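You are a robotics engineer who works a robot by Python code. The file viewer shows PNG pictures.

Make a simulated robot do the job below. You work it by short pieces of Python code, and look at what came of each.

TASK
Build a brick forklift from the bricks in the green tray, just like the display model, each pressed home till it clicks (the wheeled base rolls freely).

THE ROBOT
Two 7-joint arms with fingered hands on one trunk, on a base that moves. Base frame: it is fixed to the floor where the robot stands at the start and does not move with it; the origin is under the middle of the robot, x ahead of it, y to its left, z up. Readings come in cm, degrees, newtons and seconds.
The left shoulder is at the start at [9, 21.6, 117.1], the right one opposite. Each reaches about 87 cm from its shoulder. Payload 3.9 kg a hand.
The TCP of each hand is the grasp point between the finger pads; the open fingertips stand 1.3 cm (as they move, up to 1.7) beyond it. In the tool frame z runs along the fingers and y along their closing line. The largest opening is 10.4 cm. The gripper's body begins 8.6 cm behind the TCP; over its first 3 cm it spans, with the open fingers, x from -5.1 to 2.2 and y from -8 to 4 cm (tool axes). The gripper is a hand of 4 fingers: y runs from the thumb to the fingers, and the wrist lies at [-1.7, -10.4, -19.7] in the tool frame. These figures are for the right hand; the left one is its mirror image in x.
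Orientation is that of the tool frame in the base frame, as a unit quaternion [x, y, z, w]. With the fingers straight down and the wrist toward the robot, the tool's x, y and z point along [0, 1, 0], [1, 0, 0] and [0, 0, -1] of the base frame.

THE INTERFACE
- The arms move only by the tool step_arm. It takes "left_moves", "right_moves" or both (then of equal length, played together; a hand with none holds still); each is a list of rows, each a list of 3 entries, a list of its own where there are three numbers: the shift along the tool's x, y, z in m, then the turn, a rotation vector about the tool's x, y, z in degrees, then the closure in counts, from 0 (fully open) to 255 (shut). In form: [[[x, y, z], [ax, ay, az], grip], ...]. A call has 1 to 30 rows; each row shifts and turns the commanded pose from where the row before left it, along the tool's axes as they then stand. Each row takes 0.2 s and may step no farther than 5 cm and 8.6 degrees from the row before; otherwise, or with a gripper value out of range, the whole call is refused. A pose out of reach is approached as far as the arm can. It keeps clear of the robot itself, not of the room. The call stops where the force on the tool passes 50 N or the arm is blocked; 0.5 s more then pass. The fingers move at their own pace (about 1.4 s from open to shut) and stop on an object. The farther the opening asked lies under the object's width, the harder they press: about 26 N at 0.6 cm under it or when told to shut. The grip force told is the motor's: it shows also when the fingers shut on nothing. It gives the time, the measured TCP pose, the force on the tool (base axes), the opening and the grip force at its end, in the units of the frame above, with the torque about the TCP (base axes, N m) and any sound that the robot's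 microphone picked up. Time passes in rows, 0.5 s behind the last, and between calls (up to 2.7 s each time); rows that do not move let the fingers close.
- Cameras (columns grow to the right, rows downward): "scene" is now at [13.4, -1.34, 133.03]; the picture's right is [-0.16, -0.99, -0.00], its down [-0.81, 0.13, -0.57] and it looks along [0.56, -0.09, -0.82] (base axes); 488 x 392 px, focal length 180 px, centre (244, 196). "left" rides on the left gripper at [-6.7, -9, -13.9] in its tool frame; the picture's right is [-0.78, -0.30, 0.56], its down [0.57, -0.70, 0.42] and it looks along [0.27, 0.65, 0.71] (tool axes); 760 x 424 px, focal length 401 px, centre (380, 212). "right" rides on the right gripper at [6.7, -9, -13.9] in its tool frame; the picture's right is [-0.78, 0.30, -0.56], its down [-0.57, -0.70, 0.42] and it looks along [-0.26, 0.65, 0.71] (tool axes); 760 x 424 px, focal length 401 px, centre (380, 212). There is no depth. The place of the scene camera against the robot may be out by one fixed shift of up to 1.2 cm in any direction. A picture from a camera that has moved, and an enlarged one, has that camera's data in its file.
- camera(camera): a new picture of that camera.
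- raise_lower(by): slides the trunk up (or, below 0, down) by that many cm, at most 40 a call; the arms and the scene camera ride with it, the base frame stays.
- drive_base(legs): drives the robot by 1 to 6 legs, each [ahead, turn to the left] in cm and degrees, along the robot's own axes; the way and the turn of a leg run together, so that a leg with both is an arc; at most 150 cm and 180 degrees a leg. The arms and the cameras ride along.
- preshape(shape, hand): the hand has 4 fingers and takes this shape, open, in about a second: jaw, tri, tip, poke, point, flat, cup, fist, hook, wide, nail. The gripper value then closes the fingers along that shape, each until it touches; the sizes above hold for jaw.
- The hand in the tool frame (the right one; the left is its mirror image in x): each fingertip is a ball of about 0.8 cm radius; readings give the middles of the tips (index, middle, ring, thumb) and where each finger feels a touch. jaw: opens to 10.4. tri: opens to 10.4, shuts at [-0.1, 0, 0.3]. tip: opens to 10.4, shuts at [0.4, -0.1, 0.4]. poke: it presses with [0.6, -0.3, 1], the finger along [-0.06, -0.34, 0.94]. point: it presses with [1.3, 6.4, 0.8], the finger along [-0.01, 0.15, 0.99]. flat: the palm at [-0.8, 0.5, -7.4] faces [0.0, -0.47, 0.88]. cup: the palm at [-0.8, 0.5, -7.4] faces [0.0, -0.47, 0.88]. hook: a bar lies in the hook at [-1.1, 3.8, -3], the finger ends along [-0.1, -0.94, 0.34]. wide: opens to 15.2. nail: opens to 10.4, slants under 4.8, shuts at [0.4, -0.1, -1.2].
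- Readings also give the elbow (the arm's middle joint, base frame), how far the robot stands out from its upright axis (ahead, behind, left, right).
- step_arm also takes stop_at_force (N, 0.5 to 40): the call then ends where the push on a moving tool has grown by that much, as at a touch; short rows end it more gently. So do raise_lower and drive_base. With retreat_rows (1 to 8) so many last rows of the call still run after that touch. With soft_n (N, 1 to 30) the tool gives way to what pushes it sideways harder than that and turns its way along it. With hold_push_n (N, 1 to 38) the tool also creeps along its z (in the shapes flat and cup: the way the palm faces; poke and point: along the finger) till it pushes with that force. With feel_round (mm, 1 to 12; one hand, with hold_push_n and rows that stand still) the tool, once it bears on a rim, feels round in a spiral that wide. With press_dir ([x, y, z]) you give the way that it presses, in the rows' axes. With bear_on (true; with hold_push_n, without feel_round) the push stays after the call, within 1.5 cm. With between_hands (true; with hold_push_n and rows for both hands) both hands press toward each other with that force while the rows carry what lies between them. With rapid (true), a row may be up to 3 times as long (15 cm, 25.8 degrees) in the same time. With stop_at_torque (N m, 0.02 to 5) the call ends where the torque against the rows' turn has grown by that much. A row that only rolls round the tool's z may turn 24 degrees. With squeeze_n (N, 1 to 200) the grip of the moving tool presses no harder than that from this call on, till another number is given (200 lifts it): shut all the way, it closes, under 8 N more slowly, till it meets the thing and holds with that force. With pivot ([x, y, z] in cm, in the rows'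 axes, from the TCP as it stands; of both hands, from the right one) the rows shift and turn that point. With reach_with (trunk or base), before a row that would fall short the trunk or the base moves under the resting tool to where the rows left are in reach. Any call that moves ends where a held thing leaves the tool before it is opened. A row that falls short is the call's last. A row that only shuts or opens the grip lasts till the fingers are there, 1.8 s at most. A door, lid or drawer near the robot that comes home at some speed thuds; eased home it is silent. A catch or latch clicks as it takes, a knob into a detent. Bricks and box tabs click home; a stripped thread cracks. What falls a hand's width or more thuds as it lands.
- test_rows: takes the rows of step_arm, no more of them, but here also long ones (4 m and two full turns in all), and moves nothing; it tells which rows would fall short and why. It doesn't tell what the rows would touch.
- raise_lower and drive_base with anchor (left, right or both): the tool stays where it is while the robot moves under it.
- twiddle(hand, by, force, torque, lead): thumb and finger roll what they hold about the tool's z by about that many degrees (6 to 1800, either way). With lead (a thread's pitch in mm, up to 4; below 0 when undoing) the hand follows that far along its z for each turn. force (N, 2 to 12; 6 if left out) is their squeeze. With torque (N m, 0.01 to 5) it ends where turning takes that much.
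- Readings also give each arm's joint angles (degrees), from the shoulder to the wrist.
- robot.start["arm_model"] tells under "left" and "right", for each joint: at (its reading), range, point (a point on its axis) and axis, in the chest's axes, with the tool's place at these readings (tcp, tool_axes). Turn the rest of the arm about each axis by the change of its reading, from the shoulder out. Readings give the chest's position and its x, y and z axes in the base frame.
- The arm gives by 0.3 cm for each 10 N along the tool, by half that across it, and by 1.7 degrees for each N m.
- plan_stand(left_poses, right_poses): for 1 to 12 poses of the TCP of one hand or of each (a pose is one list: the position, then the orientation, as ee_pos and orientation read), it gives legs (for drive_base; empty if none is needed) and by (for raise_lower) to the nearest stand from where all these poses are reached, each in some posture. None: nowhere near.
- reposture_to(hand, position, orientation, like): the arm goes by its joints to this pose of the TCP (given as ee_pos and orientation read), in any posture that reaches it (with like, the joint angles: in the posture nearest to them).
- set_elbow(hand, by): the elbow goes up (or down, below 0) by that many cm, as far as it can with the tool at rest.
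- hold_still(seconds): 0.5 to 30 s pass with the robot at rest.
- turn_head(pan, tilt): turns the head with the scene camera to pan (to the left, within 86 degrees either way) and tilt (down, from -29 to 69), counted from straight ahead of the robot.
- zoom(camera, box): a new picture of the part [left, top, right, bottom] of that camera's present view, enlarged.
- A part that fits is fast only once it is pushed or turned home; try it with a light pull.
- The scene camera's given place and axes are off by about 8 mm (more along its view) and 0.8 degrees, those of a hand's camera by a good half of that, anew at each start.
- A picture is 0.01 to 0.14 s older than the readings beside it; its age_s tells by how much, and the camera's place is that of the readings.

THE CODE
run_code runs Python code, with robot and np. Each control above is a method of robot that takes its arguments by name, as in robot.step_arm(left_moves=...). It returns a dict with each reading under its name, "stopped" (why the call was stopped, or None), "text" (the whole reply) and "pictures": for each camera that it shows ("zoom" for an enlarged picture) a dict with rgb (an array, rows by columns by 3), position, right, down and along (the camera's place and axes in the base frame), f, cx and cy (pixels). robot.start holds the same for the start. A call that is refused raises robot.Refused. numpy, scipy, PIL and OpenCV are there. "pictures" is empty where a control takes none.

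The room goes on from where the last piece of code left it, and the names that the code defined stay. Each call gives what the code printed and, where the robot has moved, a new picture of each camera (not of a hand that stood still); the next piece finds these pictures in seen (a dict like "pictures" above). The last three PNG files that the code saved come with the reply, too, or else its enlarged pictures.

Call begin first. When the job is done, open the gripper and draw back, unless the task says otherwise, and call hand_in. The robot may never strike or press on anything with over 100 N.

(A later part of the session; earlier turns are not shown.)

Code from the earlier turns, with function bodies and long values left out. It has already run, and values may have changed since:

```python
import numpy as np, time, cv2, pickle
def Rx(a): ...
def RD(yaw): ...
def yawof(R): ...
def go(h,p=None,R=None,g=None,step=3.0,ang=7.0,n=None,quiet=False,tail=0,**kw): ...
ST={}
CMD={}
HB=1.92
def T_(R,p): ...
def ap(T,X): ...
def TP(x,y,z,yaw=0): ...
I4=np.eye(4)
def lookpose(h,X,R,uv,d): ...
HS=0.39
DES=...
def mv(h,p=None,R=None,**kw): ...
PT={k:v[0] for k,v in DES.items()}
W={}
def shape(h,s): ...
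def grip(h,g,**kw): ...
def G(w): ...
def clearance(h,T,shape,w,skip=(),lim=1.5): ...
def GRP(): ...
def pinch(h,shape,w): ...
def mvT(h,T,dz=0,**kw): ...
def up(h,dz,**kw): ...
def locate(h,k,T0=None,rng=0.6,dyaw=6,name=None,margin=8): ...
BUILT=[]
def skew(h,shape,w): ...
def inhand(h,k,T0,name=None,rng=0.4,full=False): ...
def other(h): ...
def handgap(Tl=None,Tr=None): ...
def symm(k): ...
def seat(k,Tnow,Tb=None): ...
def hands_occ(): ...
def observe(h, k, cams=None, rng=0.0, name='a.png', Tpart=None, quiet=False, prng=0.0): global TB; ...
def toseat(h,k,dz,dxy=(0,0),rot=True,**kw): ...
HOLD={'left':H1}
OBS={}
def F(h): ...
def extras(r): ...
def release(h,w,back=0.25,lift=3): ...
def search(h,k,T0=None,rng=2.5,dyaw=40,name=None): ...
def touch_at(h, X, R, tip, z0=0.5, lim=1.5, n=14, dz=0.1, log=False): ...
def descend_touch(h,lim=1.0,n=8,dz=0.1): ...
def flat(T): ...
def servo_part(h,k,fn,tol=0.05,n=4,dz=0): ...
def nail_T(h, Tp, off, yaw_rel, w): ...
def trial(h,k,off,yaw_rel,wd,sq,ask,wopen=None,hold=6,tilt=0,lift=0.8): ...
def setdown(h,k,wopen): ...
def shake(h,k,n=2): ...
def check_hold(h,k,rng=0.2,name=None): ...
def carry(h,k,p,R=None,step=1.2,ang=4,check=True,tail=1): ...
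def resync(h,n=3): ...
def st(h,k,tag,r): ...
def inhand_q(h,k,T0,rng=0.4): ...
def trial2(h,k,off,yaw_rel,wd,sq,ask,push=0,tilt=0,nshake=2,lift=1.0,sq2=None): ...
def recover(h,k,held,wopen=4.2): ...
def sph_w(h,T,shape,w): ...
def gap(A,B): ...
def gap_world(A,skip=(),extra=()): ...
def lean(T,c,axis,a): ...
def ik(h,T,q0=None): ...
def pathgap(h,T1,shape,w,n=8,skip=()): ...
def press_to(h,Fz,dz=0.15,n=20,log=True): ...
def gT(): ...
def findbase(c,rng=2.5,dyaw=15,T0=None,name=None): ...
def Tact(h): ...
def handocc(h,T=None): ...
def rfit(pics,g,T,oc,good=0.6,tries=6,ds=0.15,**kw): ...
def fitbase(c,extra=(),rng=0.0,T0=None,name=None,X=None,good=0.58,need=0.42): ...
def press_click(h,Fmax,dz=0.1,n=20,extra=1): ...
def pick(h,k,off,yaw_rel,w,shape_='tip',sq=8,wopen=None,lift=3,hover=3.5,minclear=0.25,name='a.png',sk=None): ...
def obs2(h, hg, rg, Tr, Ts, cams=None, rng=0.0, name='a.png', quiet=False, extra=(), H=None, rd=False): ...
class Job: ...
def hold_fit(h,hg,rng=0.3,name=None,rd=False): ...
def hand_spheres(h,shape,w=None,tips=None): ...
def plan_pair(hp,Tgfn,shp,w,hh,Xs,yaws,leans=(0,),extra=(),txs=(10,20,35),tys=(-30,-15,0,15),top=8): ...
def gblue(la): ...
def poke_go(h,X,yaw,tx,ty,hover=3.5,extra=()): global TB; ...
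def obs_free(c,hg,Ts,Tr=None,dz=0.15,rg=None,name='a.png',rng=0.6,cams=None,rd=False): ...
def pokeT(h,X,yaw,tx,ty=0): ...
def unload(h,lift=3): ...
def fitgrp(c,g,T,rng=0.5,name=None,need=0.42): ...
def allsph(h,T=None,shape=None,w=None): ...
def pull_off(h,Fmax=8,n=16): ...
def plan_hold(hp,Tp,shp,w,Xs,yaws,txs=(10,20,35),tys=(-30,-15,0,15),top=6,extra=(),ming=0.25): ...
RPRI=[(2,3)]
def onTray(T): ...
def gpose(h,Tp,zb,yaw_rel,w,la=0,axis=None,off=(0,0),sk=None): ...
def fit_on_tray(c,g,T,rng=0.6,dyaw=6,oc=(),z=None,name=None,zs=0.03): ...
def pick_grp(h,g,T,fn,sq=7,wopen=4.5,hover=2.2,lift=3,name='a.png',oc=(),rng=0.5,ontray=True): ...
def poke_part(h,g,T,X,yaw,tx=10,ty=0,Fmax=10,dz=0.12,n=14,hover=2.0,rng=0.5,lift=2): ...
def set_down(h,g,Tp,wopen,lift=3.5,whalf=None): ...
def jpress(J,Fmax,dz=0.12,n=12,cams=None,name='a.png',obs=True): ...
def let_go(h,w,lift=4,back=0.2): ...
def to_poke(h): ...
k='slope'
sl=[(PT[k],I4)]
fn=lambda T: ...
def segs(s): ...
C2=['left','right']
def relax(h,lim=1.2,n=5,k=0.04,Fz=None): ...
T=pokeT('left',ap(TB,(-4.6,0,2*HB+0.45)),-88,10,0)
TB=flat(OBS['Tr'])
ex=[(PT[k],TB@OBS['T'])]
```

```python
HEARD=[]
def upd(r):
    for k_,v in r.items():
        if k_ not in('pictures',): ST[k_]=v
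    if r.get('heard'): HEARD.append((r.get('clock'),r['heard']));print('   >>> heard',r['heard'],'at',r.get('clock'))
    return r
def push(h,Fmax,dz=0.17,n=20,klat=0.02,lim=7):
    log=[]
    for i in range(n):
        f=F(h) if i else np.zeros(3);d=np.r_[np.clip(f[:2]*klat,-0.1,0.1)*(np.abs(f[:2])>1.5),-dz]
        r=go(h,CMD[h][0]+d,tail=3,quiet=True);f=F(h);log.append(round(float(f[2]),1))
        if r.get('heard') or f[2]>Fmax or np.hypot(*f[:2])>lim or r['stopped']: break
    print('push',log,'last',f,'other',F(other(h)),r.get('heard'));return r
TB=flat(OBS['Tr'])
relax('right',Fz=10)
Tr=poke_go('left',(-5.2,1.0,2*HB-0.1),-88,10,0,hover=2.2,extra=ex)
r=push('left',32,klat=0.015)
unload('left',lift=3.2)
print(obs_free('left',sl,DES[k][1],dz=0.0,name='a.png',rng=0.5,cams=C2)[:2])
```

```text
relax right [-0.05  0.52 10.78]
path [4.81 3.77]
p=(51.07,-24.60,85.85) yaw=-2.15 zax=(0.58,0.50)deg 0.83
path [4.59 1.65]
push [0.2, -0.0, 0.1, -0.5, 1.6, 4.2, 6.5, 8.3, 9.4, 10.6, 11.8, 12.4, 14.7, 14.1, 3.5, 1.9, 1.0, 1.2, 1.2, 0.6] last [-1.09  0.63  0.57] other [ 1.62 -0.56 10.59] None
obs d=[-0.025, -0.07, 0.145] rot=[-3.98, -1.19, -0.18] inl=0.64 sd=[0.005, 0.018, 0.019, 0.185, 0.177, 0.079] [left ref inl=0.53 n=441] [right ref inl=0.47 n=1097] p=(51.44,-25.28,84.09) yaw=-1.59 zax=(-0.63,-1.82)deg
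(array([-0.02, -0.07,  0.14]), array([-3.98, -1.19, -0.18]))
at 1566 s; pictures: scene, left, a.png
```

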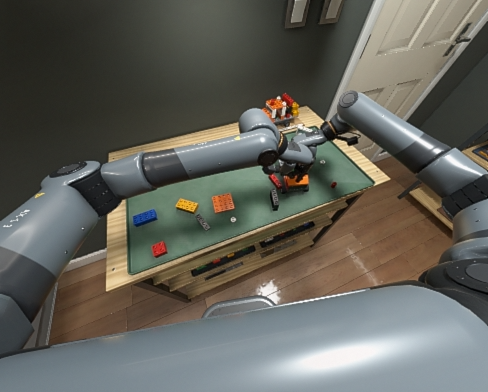

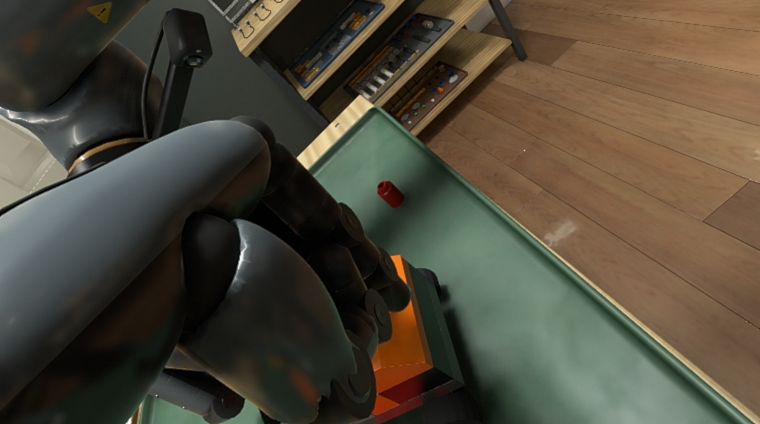

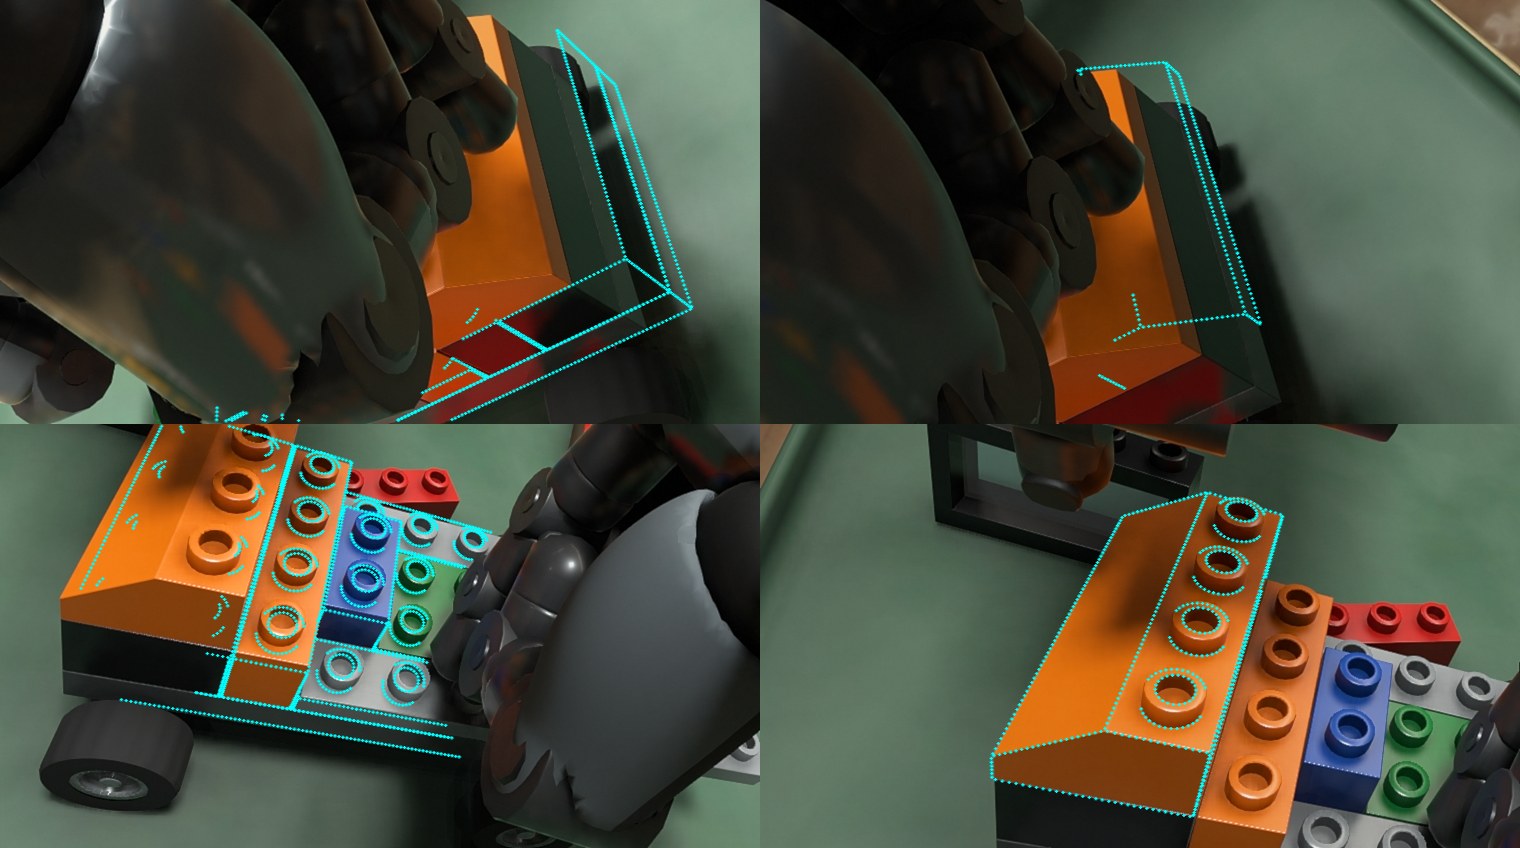

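```python
up('left',1.5,quiet=True)
TB=TP(51.3,-24.6,85.7,-2.2)
T=pokeT('left',ap(TB,(-4.2,0,2*HB+0.45)),-88,10,0);mvT('left',T,3.5,quiet=True,tail=2)
relax('right',Fz=9)
print(obs_free('left',sl,DES[k][1],dz=0.02,name='a.png',rng=0.7,cams=C2)[:2]);print(HEARD,ST.get('heard'))
```

```text
relax right [ 0.12 -0.95  9.71]
obs d=[-0.003, 0.0, 0.0] rot=[0.17, -0.31, -0.01] inl=0.77 sd=[0.005, 0.006, 0.005, 0.132, 0.177, 0.063] [left ref inl=0.87 n=595] [right ref inl=0.69 n=1058] p=(51.93,-24.64,85.66) yaw=-2.26 zax=(0.09,0.32)deg
(array([-0.,  0.,  0.]), array([ 0.17, -0.31, -0.01]))
[] click
at 1570 s; pictures: scene, left, a.png
```

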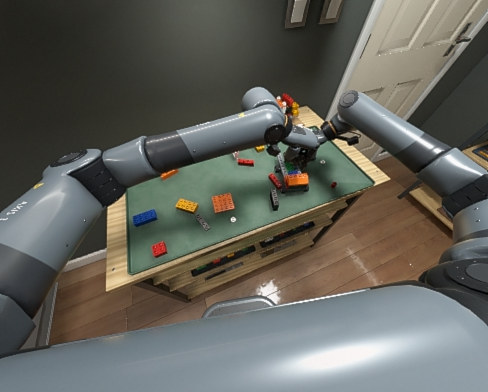

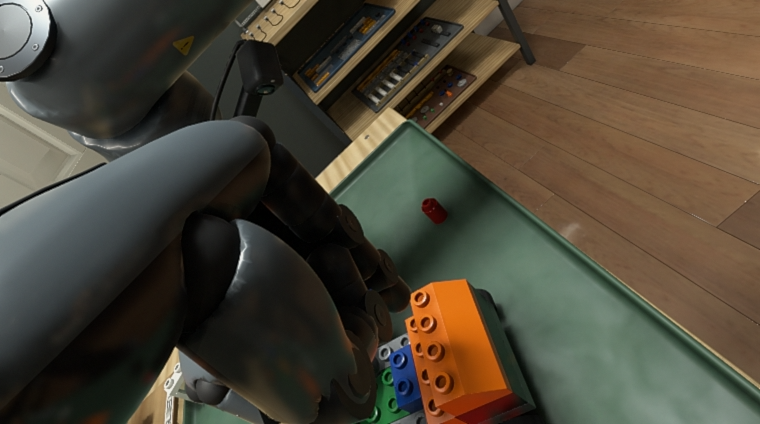

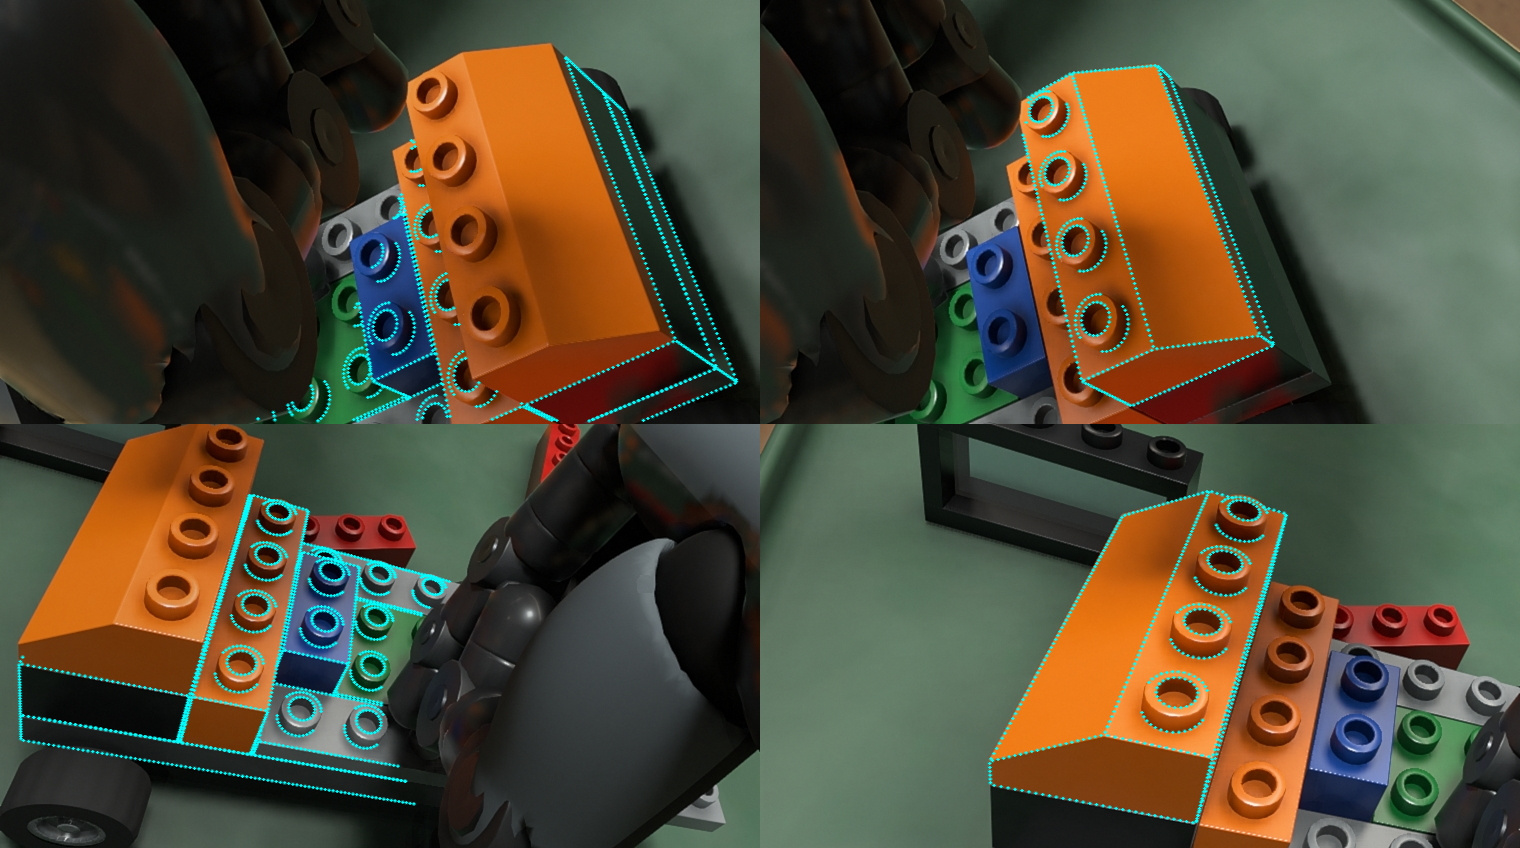

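```python
TB=flat(OBS['Tr'])
def push(h,Fmax,dz=0.17,n=20,ky=0.02,lim=9):
    log=[];ax=CMD[h][1][:,1].copy();ax[2]=0;ax/=np.linalg.norm(ax)
    for i in range(n):
        f=F(h) if i else np.zeros(3);fl=f@ax;d=ax*np.clip(fl*ky,-0.1,0.1)*(abs(fl)>2)+[0,0,-dz]
        r=go(h,CMD[h][0]+d,tail=3,quiet=True);f=F(h);log.append(round(float(f[2]),1))
        if r.get('heard') or f[2]>Fmax or np.hypot(*f[:2])>lim or r['stopped']: break
        if len(log)>1 and log[-2]>6 and log[-1]<0.4*log[-2]: print('force dropped');break
    print('push',log,'last',f,'other',F(other(h)),r.get('heard'));return r
Tr=poke_go('left',(-4.85,0.0,2*HB+0.1),-88,10,0,hover=2.2,extra=[(PT[k],TB@DES[k][1])])
r=push('left',32,dz=0.2)
go('left',tail=6,quiet=True)
unload('left',lift=4.2)
print(obs_free('left',sl,DES[k][1],dz=0.0,name='a.png',rng=0.5,cams=C2)[:2]);print(HEARD)
```

```text
path [3.52 3.98]
p=(51.98,-24.69,85.69) yaw=-2.42 zax=(0.75,0.65)deg 0.81
path [3.17 1.84]
push [0.1, 0.0, 0.0, 2.6, 6.0, 8.7, 12.1, 15.3, 19.0, 22.5, 24.2, 28.1, 31.2, 34.5] last [-1.38  4.27 34.5 ] other [ 0.94 -2.03  5.37] None
obs d=[-0.011, -0.017, -0.019] rot=[0.1, -0.37, -0.05] inl=0.88 sd=[0.004, 0.006, 0.005, 0.128, 0.163, 0.069] [left ref inl=0.83 n=615] [right ref inl=0.77 n=1074] p=(52.05,-24.61,85.73) yaw=-2.09 zax=(0.53,0.50)deg
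(array([-0.01, -0.02, -0.02]), array([ 0.1 , -0.37, -0.05]))
[]
at 1593 s; pictures: scene, left, a.png
```

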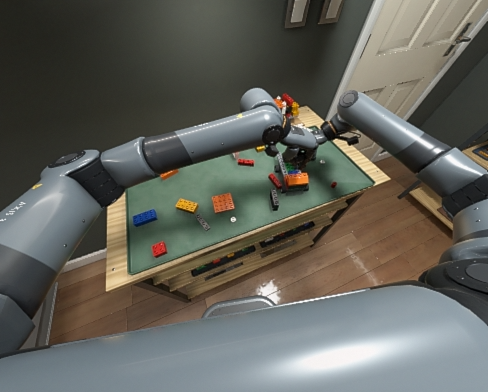

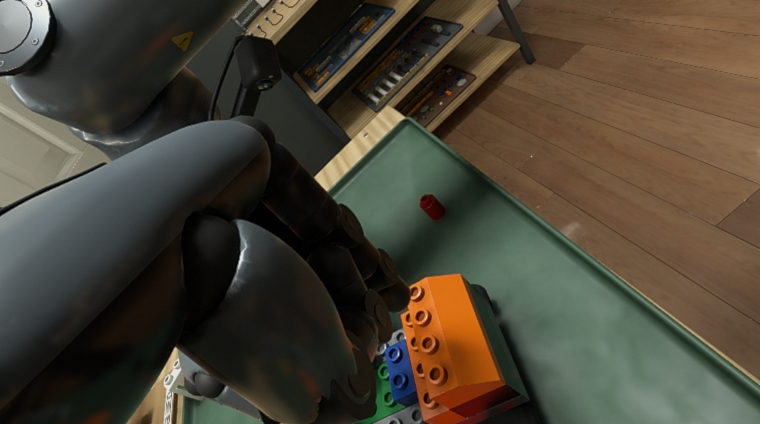

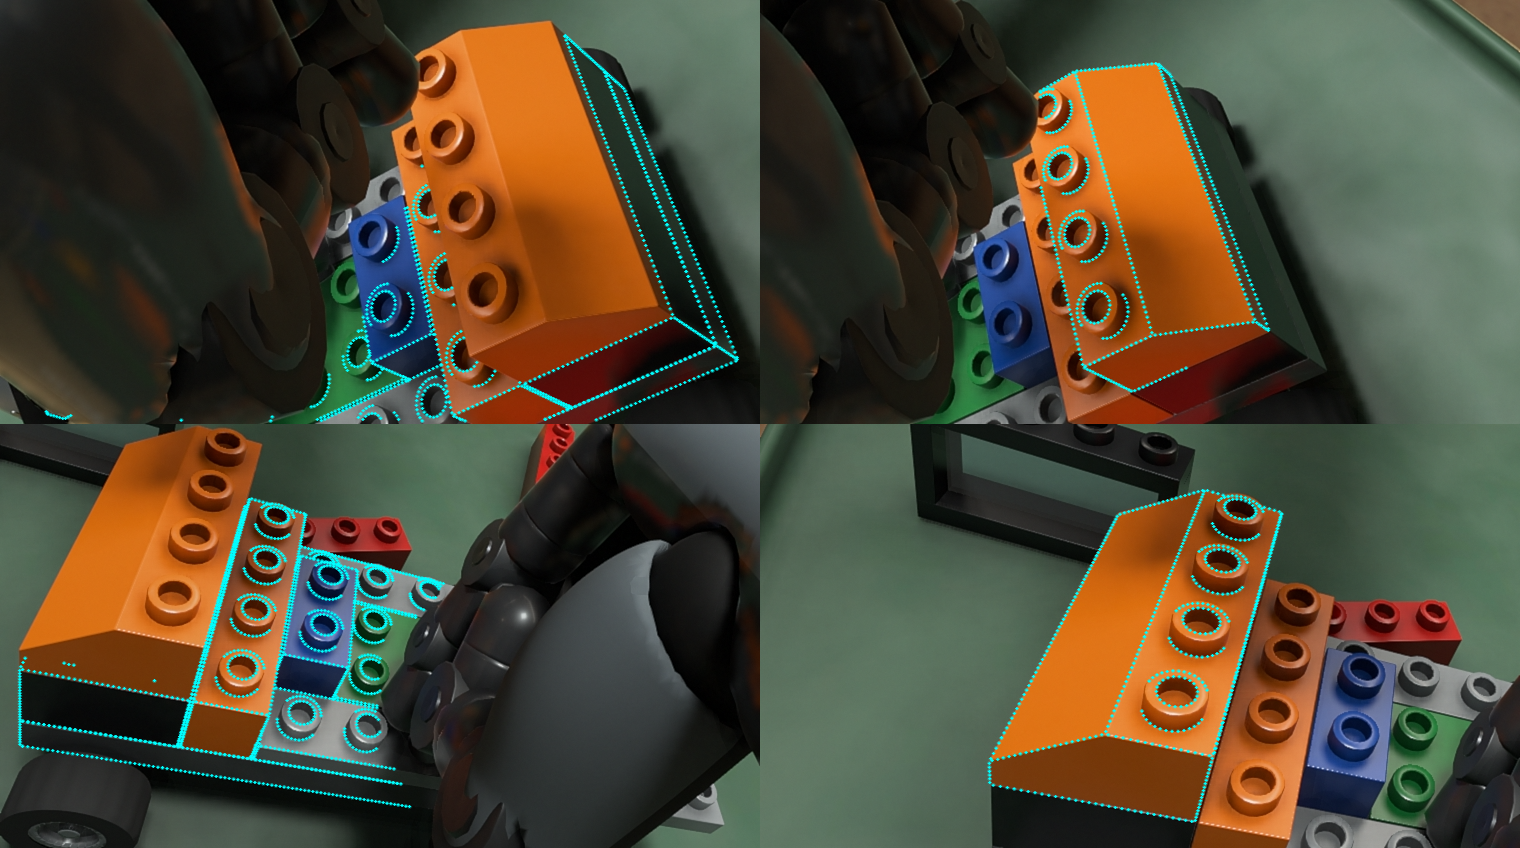

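```python
BUILT.append('slope');TB=flat(OBS['Tr'])
go('left',CMD['left'][0]+[2,12,2],quiet=True)
unload('right',lift=2)
def look(h,Xb,yaw,tx=12,d=26,u=None,dz=0):
    X=ap(TB,Xb);R=RD(yaw)@Rx(-tx);p=lookpose(h,X,R,((240 if h=='right' else 520) if u is None else u,230),d)+[0,0,dz]
    return T_(R,p)
T=look('right',[3,0,1.5],75,d=27);print(T[:3,3])
go('right',CMD['right'][0]+[0,-2,3],quiet=True)
mvT('right',T,quiet=True,tail=2);resync('right')
k='orangeB';g1=[(PT[k],I4)]
shape('left','tip');grip('left',G(7.6),quiet=True)
fn=lambda T:gpose('left',T,1.35,0,6.34)
Tg=fn(W[k]);print(yawof(Tg[:3,:3]),clearance('left',Tg,'tip',7.6))
mv('left',[*Tg[:2,3],94],Tg[:3,:3],quiet=True);resync('left')
pick_grp('left',g1,W[k],fn,sq=8,wopen=7.6,hover=3.0,rng=0.8,lift=10)
W.pop(k)
J=Job('left',g1,GRP(),flat(TB),DES[k][1])
T=J.target(0);print(np.round(T[:3,3],1),yawof(T[:3,:3]),clearance('left',T,'tip',6,skip=(k,)),ik('left',T)[1:],handgap(T,None),handgap(J.target(3),None))
```

```text
[ 59.28 -32.4   95.27]
resync right [ 0.08  0.09 -0.19] [ 0.08  0.31 -0.1 ]
-49.88595931704438 {'orangeB': 0.59, 'tray': 0.52}
resync left [-0.01 -0.28 -0.1 ] [ 0.33 -0.24  0.02]
tray fit p=(61.42,18.86,82.41) yaw=-57.05 zax=(-0.01,-0.01)deg 0.91 404
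tray fit p=(61.33,18.85,82.30) yaw=-57.36 zax=(-0.01,-0.01)deg 0.87 404
closed w 6.03 gf 8.2 [ 0.01  0.17 -0.02] [[-0.99, 3.69, 0.4], [0.11, -3.66, 0.32]]
hold p=(61.51,18.81,83.37) yaw=-58.09 zax=(-0.48,-0.94)deg tool [-0.4   0.1   1.62] 0.89 w 6.03
[ 54.9 -24.5  88. ] -83.52294698836864 {'base': 0.96, 'forkB': 0.57, 'forkA': 0.44, 'tray': 4.44} (0.001380336004715887, 30.866172199531068) 1.7 1.3
at 1618 s; pictures: scene, right, left, a.png
```

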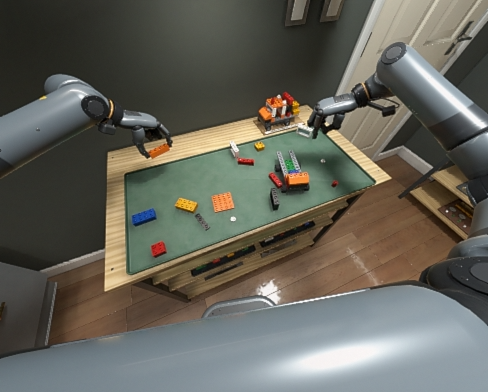

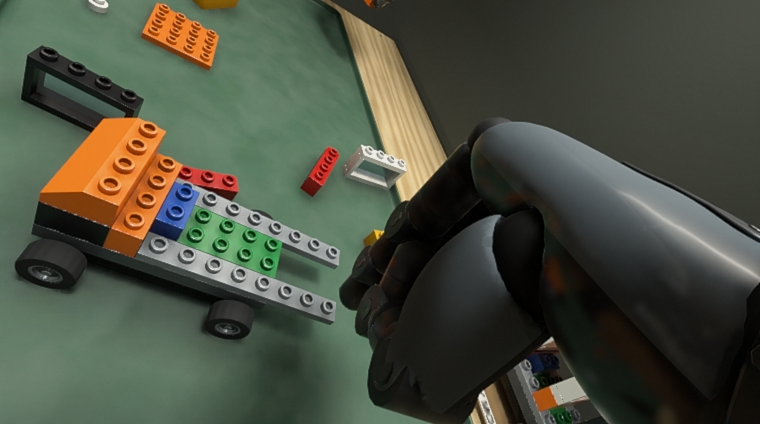

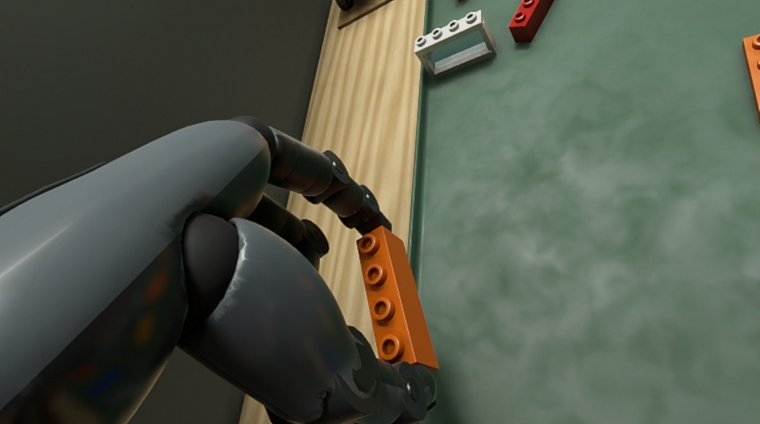

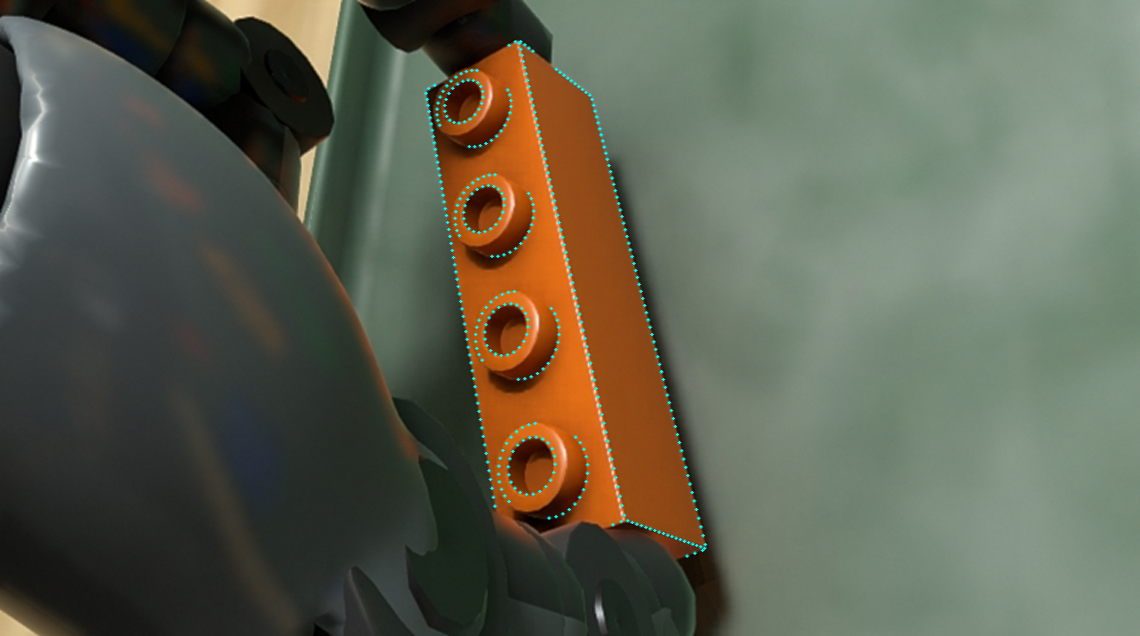

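```python
go('right',CMD['right'][0]+[0,-3,-1],quiet=True,tail=2)
def approach(J,hover=3.0,dxy=(0,0),cams=None,via=None,mid=1.3,rng=0.8):
    h=J.h;T=J.target(hover,dxy);z=max(CMD[h][0][2],T[2,3])
    if via is not None: mv(h,[*(T[:2,3]+via),z],T[:3,:3],step=2.5,ang=6,quiet=True)
    T2=T.copy();T2[2,3]=z;pg=pathgap(h,T2,ST[h+'_shape'],ST[h+'_gripper_width']);print('pathgap',pg);assert pg[0]>1.2 and pg[1]>0.5
    mv(h,T2[:3,3],T[:3,:3],step=2.5,ang=6,quiet=True)
    J.to(hover,dxy,step=1.0);resync(h);hold_fit(h,J.hg,rd=J.rd)
    J.obs(rng=rng,cams=cams)
    J.to(mid,np.array(dxy)*0.6);J.obs(cams=cams,name='a.png')
RPRI[0]=(1,1,0.5,0.4,0.4,3)
approach(J,cams=C2)
okk=J.align(0.52,tol=0.045,cams=C2,rtol=0.7,name='a.png');print(okk,handgap())
```

```text
pathgap [3.94 5.95]
resync left [0.15 0.11 0.19] [-0.13  0.3   0.18]
hold p=(54.62,-24.64,89.92) yaw=-91.83 zax=(0.23,0.33)deg tool [-0.37  0.14  1.67] 0.82 w 6.01
obs d=[0.108, 0.119, 3.699] rot=[-0.33, 0.63, 0.09] inl=0.79 sd=[0.006, 0.011, 0.01, 0.256, 0.197, 0.112] [left ref inl=0.83 n=1532] [right ref inl=0.59 n=2356] p=(52.07,-24.64,85.63) yaw=-2.04 zax=(-0.05,-0.06)deg
obs d=[-0.136, 0.039, 1.281] rot=[-0.07, 0.0, 0.65] inl=0.78 sd=[0.006, 0.012, 0.011, 0.261, 0.185, 0.111] [left ref inl=0.8 n=1402] [right ref inl=0.58 n=2172] p=(52.15,-24.68,85.65) yaw=-1.83 zax=(0.29,-0.12)deg
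obs d=[0.089, -0.086, 0.51] rot=[-0.01, -0.24, -0.09] inl=0.81 sd=[0.006, 0.013, 0.012, 0.279, 0.187, 0.123] [left ref inl=0.82 n=1362] [right ref inl=0.58 n=2109] p=(52.12,-24.60,85.65) yaw=-1.84 zax=(0.30,-0.13)deg
obs d=[0.045, 0.007, 0.477] rot=[0.07, -0.23, -0.04] inl=0.82 sd=[0.006, 0.013, 0.012, 0.271, 0.186, 0.12] [left ref inl=0.82 n=1357] [right ref inl=0.58 n=2131] p=(52.07,-24.61,85.69) yaw=-1.87 zax=(0.29,-0.10)deg
obs d=[-0.033, 0.104, 0.569] rot=[-0.02, -0.28, -0.07] inl=0.81 sd=[0.006, 0.013, 0.013, 0.272, 0.19, 0.121] [left ref inl=0.8 n=1359] [right ref inl=0.58 n=2138] p=(52.10,-24.71,85.65) yaw=-1.86 zax=(0.34,-0.13)deg
obs d=[-0.027, -0.023, 0.537] rot=[0.08, -0.29, -0.05] inl=0.82 sd=[0.006, 0.012, 0.011, 0.267, 0.191, 0.12] [left ref inl=0.79 n=1353] [right ref inl=0.57 n=2127] p=(52.12,-24.68,85.65) yaw=-1.88 zax=(0.34,-0.12)deg
True 4.1
at 1632 s; pictures: scene, right, left, a.png
```

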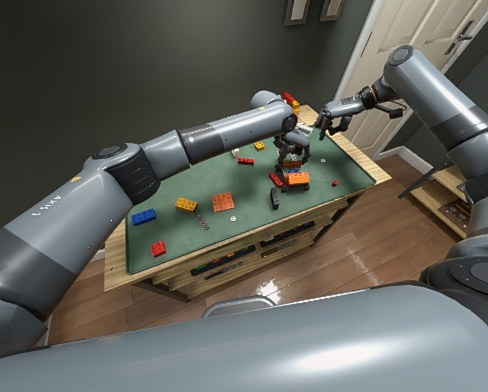

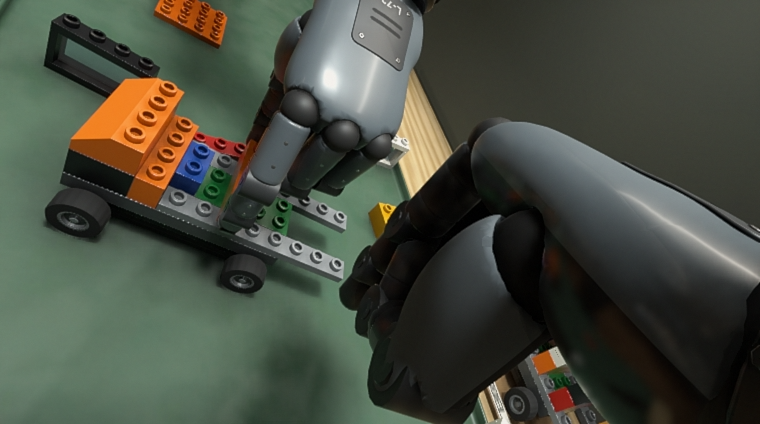

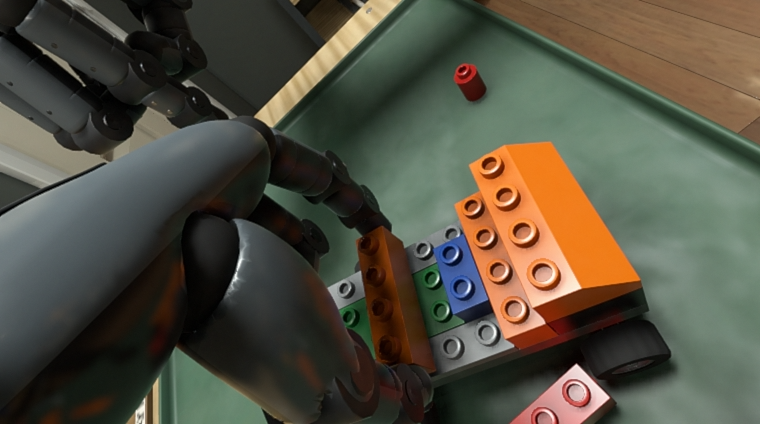

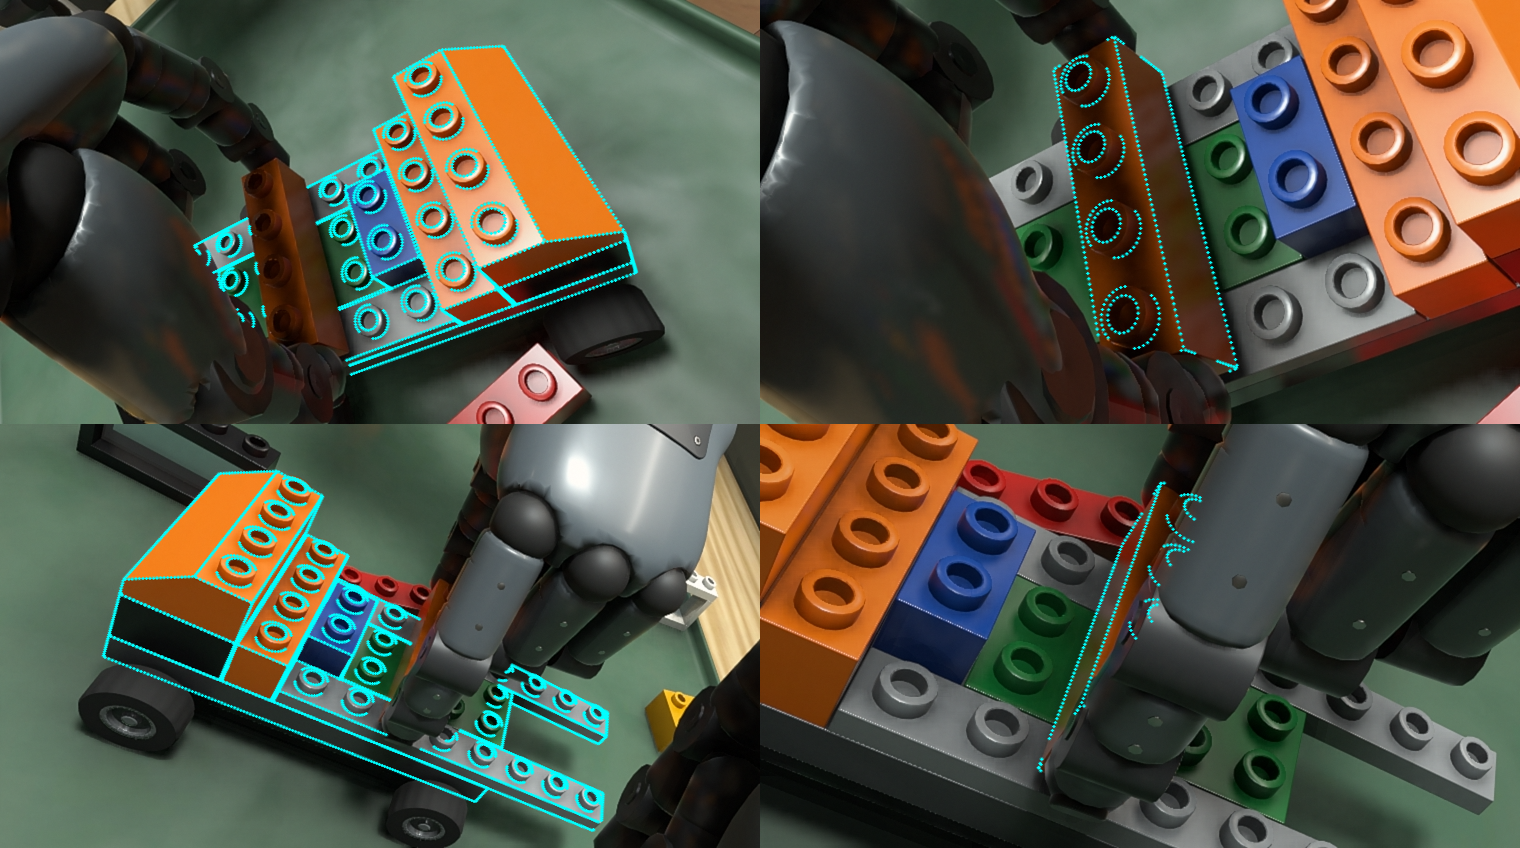

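```python
r=jpress(J,3,dz=0.12,n=5,cams=C2)
grip('left',255,squeeze_n=13,tail=3,quiet=True);print(ST['left_gripper_width'],F('left'))
r=jpress(J,14,dz=0.2,n=6,cams=C2);print(np.round(HOLD['left'][:3,3],2))
```

```text
Fz [0.3, 1.2, 2.1, 5.0] last F [0.25 0.42 4.99] M [0.03, -0.02, -0.06] []
obs d=[0.003, 0.006, 0.319] rot=[0.04, -4.28, 0.14] inl=0.8 sd=[0.006, 0.013, 0.012, 0.256, 0.189, 0.116] [left ref inl=0.8 n=1347] [right ref inl=0.58 n=2113] p=(52.16,-24.71,85.46) yaw=-1.91 zax=(0.36,-0.16)deg
5.86 [0.07 0.02 4.94]
   >>> heard click at 1642.2
Fz [7.3, 10.0, 10.6, 10.9, 12.4, 14.0, 13.4] last F [ 0.08  0.43 13.44] M [0.02, 0.11, -0.03] [(5, {'heard': 'click'})]
obs d=[-0.01, 0.016, 0.031] rot=[0.39, -0.27, -0.14] inl=0.77 sd=[0.006, 0.013, 0.013, 0.265, 0.207, 0.122] [left ref inl=0.79 n=1358] [right ref inl=0.58 n=2116] p=(52.09,-24.60,84.79) yaw=-1.98 zax=(0.62,-0.40)deg
[-0.41 -0.01  1.12]
at 1643 s; pictures: scene, left, a.png
```

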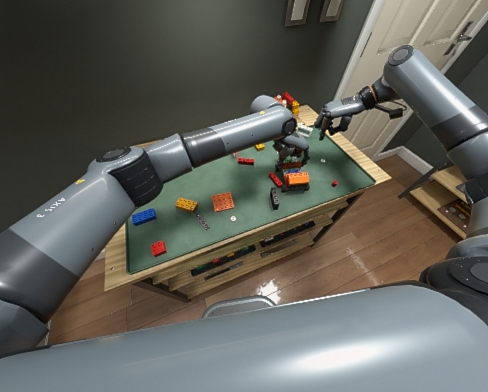

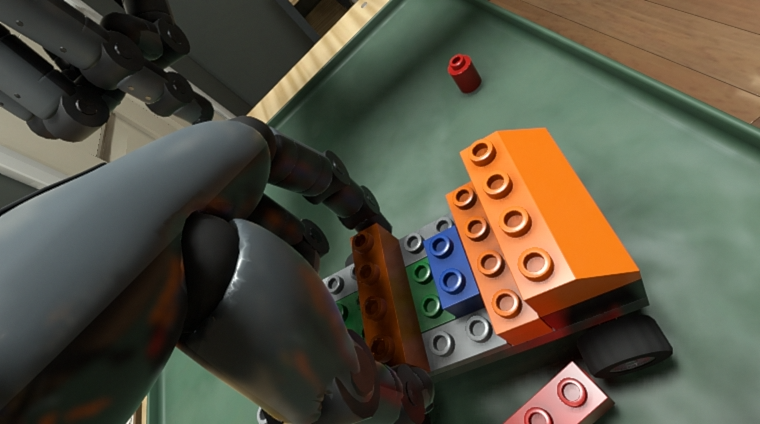

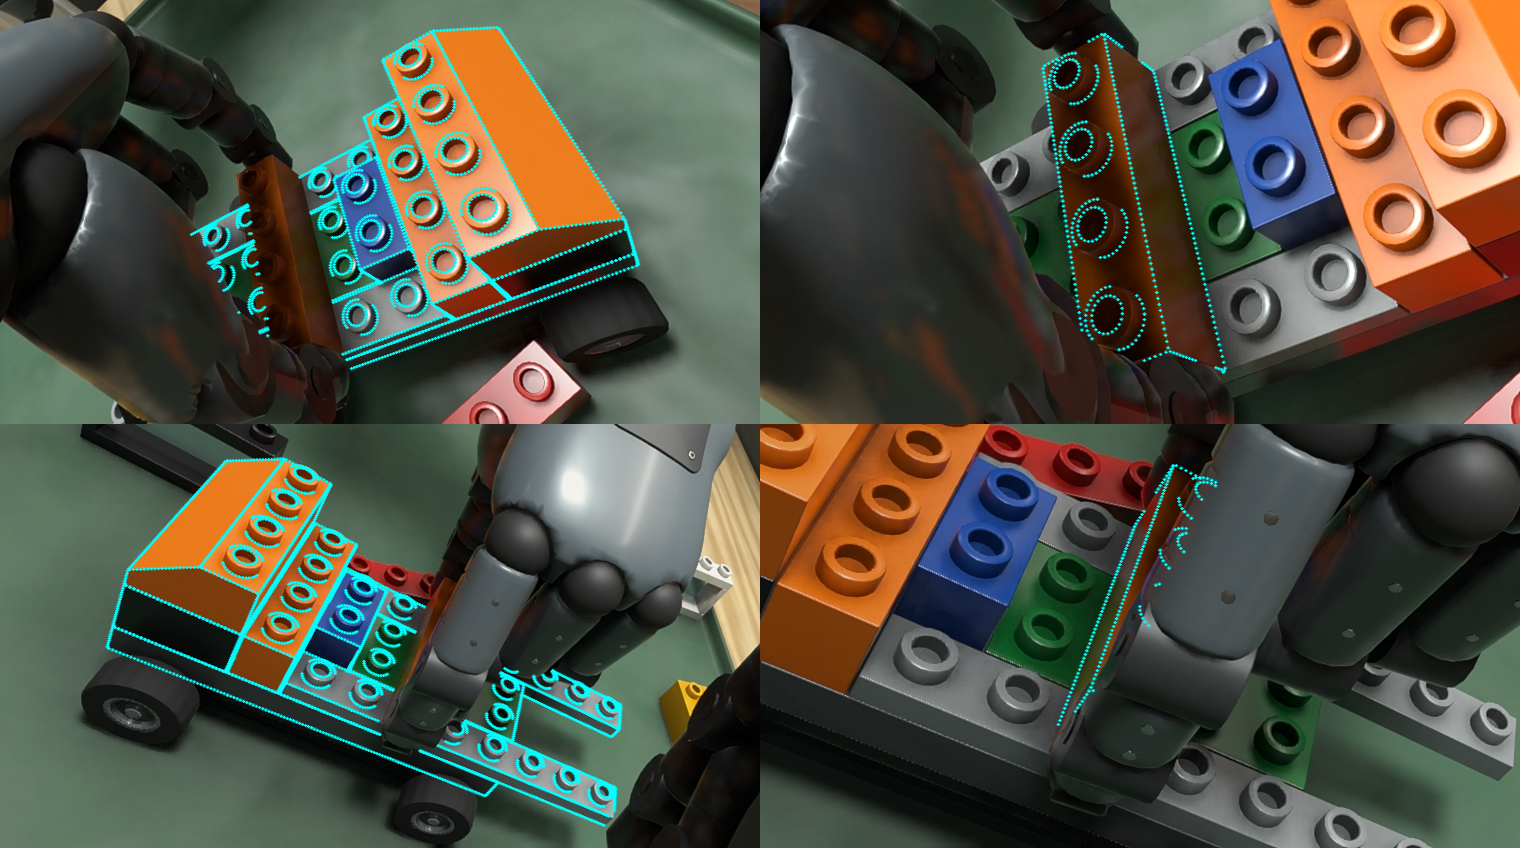

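```python
BUILT.append(k);TB=flat(J.Tr);TB[2,3]=85.65
let_go('left',6.34,lift=6,back=0.7)
go('left',CMD['left'][0]+[-1,6,0],quiet=True,tail=1)
to_poke('left')
W['redA'],q=locate('left','redA',rng=0.8,name='a.png')
X0=ap(W['redA'],[0,0,HB+HS-0.05]);X1=ap(W['redA'],[7.5,0,HB+HS-0.05])
for yaw in(20,0,-30,-60):
  for tx,ty in((10,0),(10,10),(25,0)):
    o=[]
    for X in(X0,(X0+X1)/2,X1):
        T=pokeT('left',X,yaw,tx,ty);o.append(round(gap_world(sph_w('left',T,'poke',0),skip=('redA',)),2))
    print(yaw,tx,ty,o,np.round(ik('left',pokeT('left',X0,yaw,tx,ty))[1:],1))
```

```text
left poke tips [-0.58, -1.11, -0.14] [-1.68, -0.15, -3.47]
left poke tips [-0.64, -0.87, 0.01] [-1.68, -0.11, -3.53]
left poke tips [-0.62, -1.1, -0.05] [-1.63, -0.24, -3.5]
Traceback (most recent call last):
  File "code164", line 4, in <module>
    to_poke('left')
    ~~~~~~~^^^^^^^^
  File "code141", line 8, in to_poke
    raise RuntimeError('poke jammed')
RuntimeError: poke jammed
at 1665 s; pictures: scene, left
```

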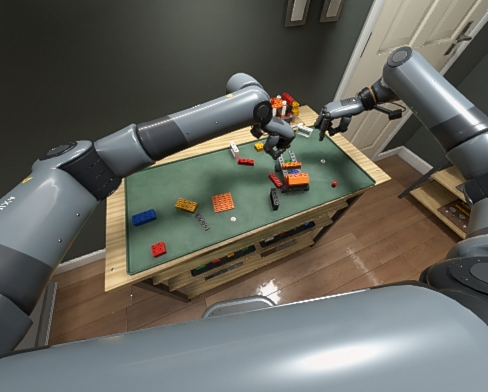

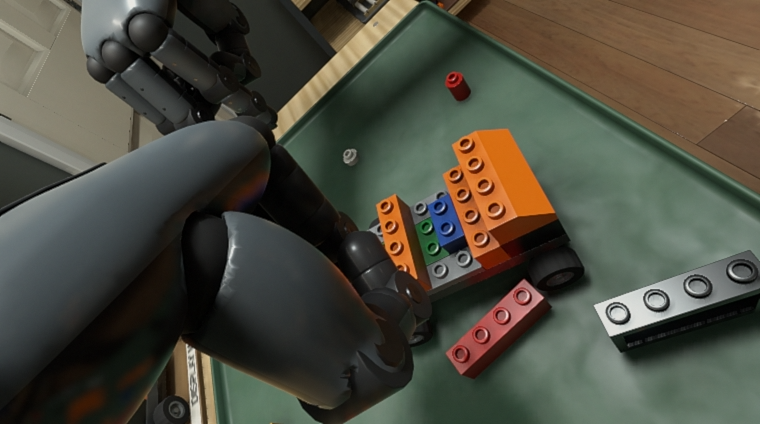

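```python
print(handgap())
go('left',CMD['left'][0]+[0,4,1],quiet=True)
shape('left','point');print(ST['left_fingertips'])
shape('left','poke');go('left',quiet=True,tail=2);print(ST['left_fingertips'])
```

```text
9.9
[[-1.27, 6.28, 0.0], [1.08, -0.65, -5.29], [3.03, -0.95, -5.96], [-2.01, 3.34, -2.78]]
[[-0.73, -0.06, 0.29], [1.1, -0.38, -4.66], [2.99, -0.71, -5.47], [-0.71, -0.25, -3.99]]
at 1670 s; pictures: scene, left
```

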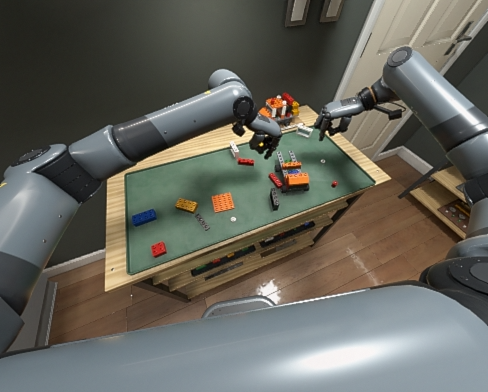

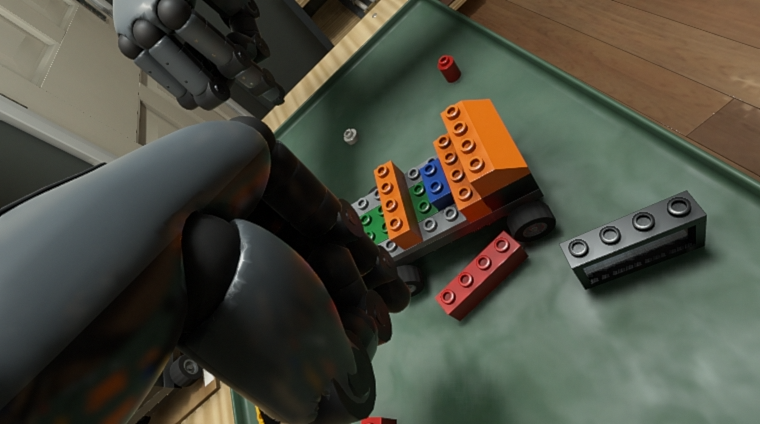

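```python
def to_poke(h):
    for i in range(3):
        shape(h,'point');shape(h,'poke');go(h,quiet=True,tail=2);t=ST[h+'_fingertips'][0]
        if t[1]>-0.35: return
        print(h,'poke tips',t,ST[h+'_fingertips'][3])
    raise RuntimeError('poke jammed')
W['redA'],q=locate('left','redA',rng=1.6,name='a.png')
W['winK'],q=locate('left','winK',rng=0.8,name='b.png')
X0=ap(W['redA'],[0,0,HB+HS-0.05]);X1=ap(W['redA'],[7.5,0,HB+HS-0.05])
for yaw in(20,0,-30,-60):
  for tx,ty in((10,0),(10,10),(25,0)):
    o=[]
    for X in(X0,(X0+X1)/2,X1):
        T=pokeT('left',X,yaw,tx,ty);o.append(round(gap_world(sph_w('left',T,'poke',0),skip=('redA',)),2))
    print(yaw,tx,ty,o,np.round(ik('left',pokeT('left',X0,yaw,tx,ty))[1:],1))
```

```text
locate redA p=(50.15,-19.28,82.58) yaw=19.45 zax=(0.00,0.00)deg {'n': 379, 'inl': 0.63, 'rms': 0.0083, 'sd': [0.015, 0.037, 0.074, 0.145]}
locate winK p=(43.27,-16.20,82.64) yaw=-3.25 zax=(0.00,0.00)deg {'n': 413, 'inl': 0.94, 'rms': 0.0105, 'sd': [0.006, 0.013, 0.03, 0.111]}
20 10 0 [-0.95, 0.23, 2.0] [ 0.  24.2]
20 10 10 [-0.15, 1.14, 2.57] [ 0.  17.7]
20 25 0 [-1.08, -0.52, 1.28] [0.  8.4]
0 10 0 [0.43, 1.8, 2.58] [ 0.  28.8]
0 10 10 [1.12, 2.55, 2.57] [ 0.  29.3]
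0 25 0 [0.41, 1.32, 2.45] [ 0.  20.7]
-30 10 0 [1.08, 2.27, 2.58] [ 0.  41.5]
-30 10 10 [1.24, 2.57, 2.57] [ 0.  40.1]
-30 25 0 [0.03, 1.49, 2.45] [ 0.  39.2]
-60 10 0 [1.02, 2.09, 2.58] [ 0.  42.1]
-60 10 10 [1.29, 2.44, 2.57] [ 0.  44.9]
-60 25 0 [0.53, 2.45, 2.45] [ 0.  39.1]
at 1670 s; pictures: a.png, b.png
```

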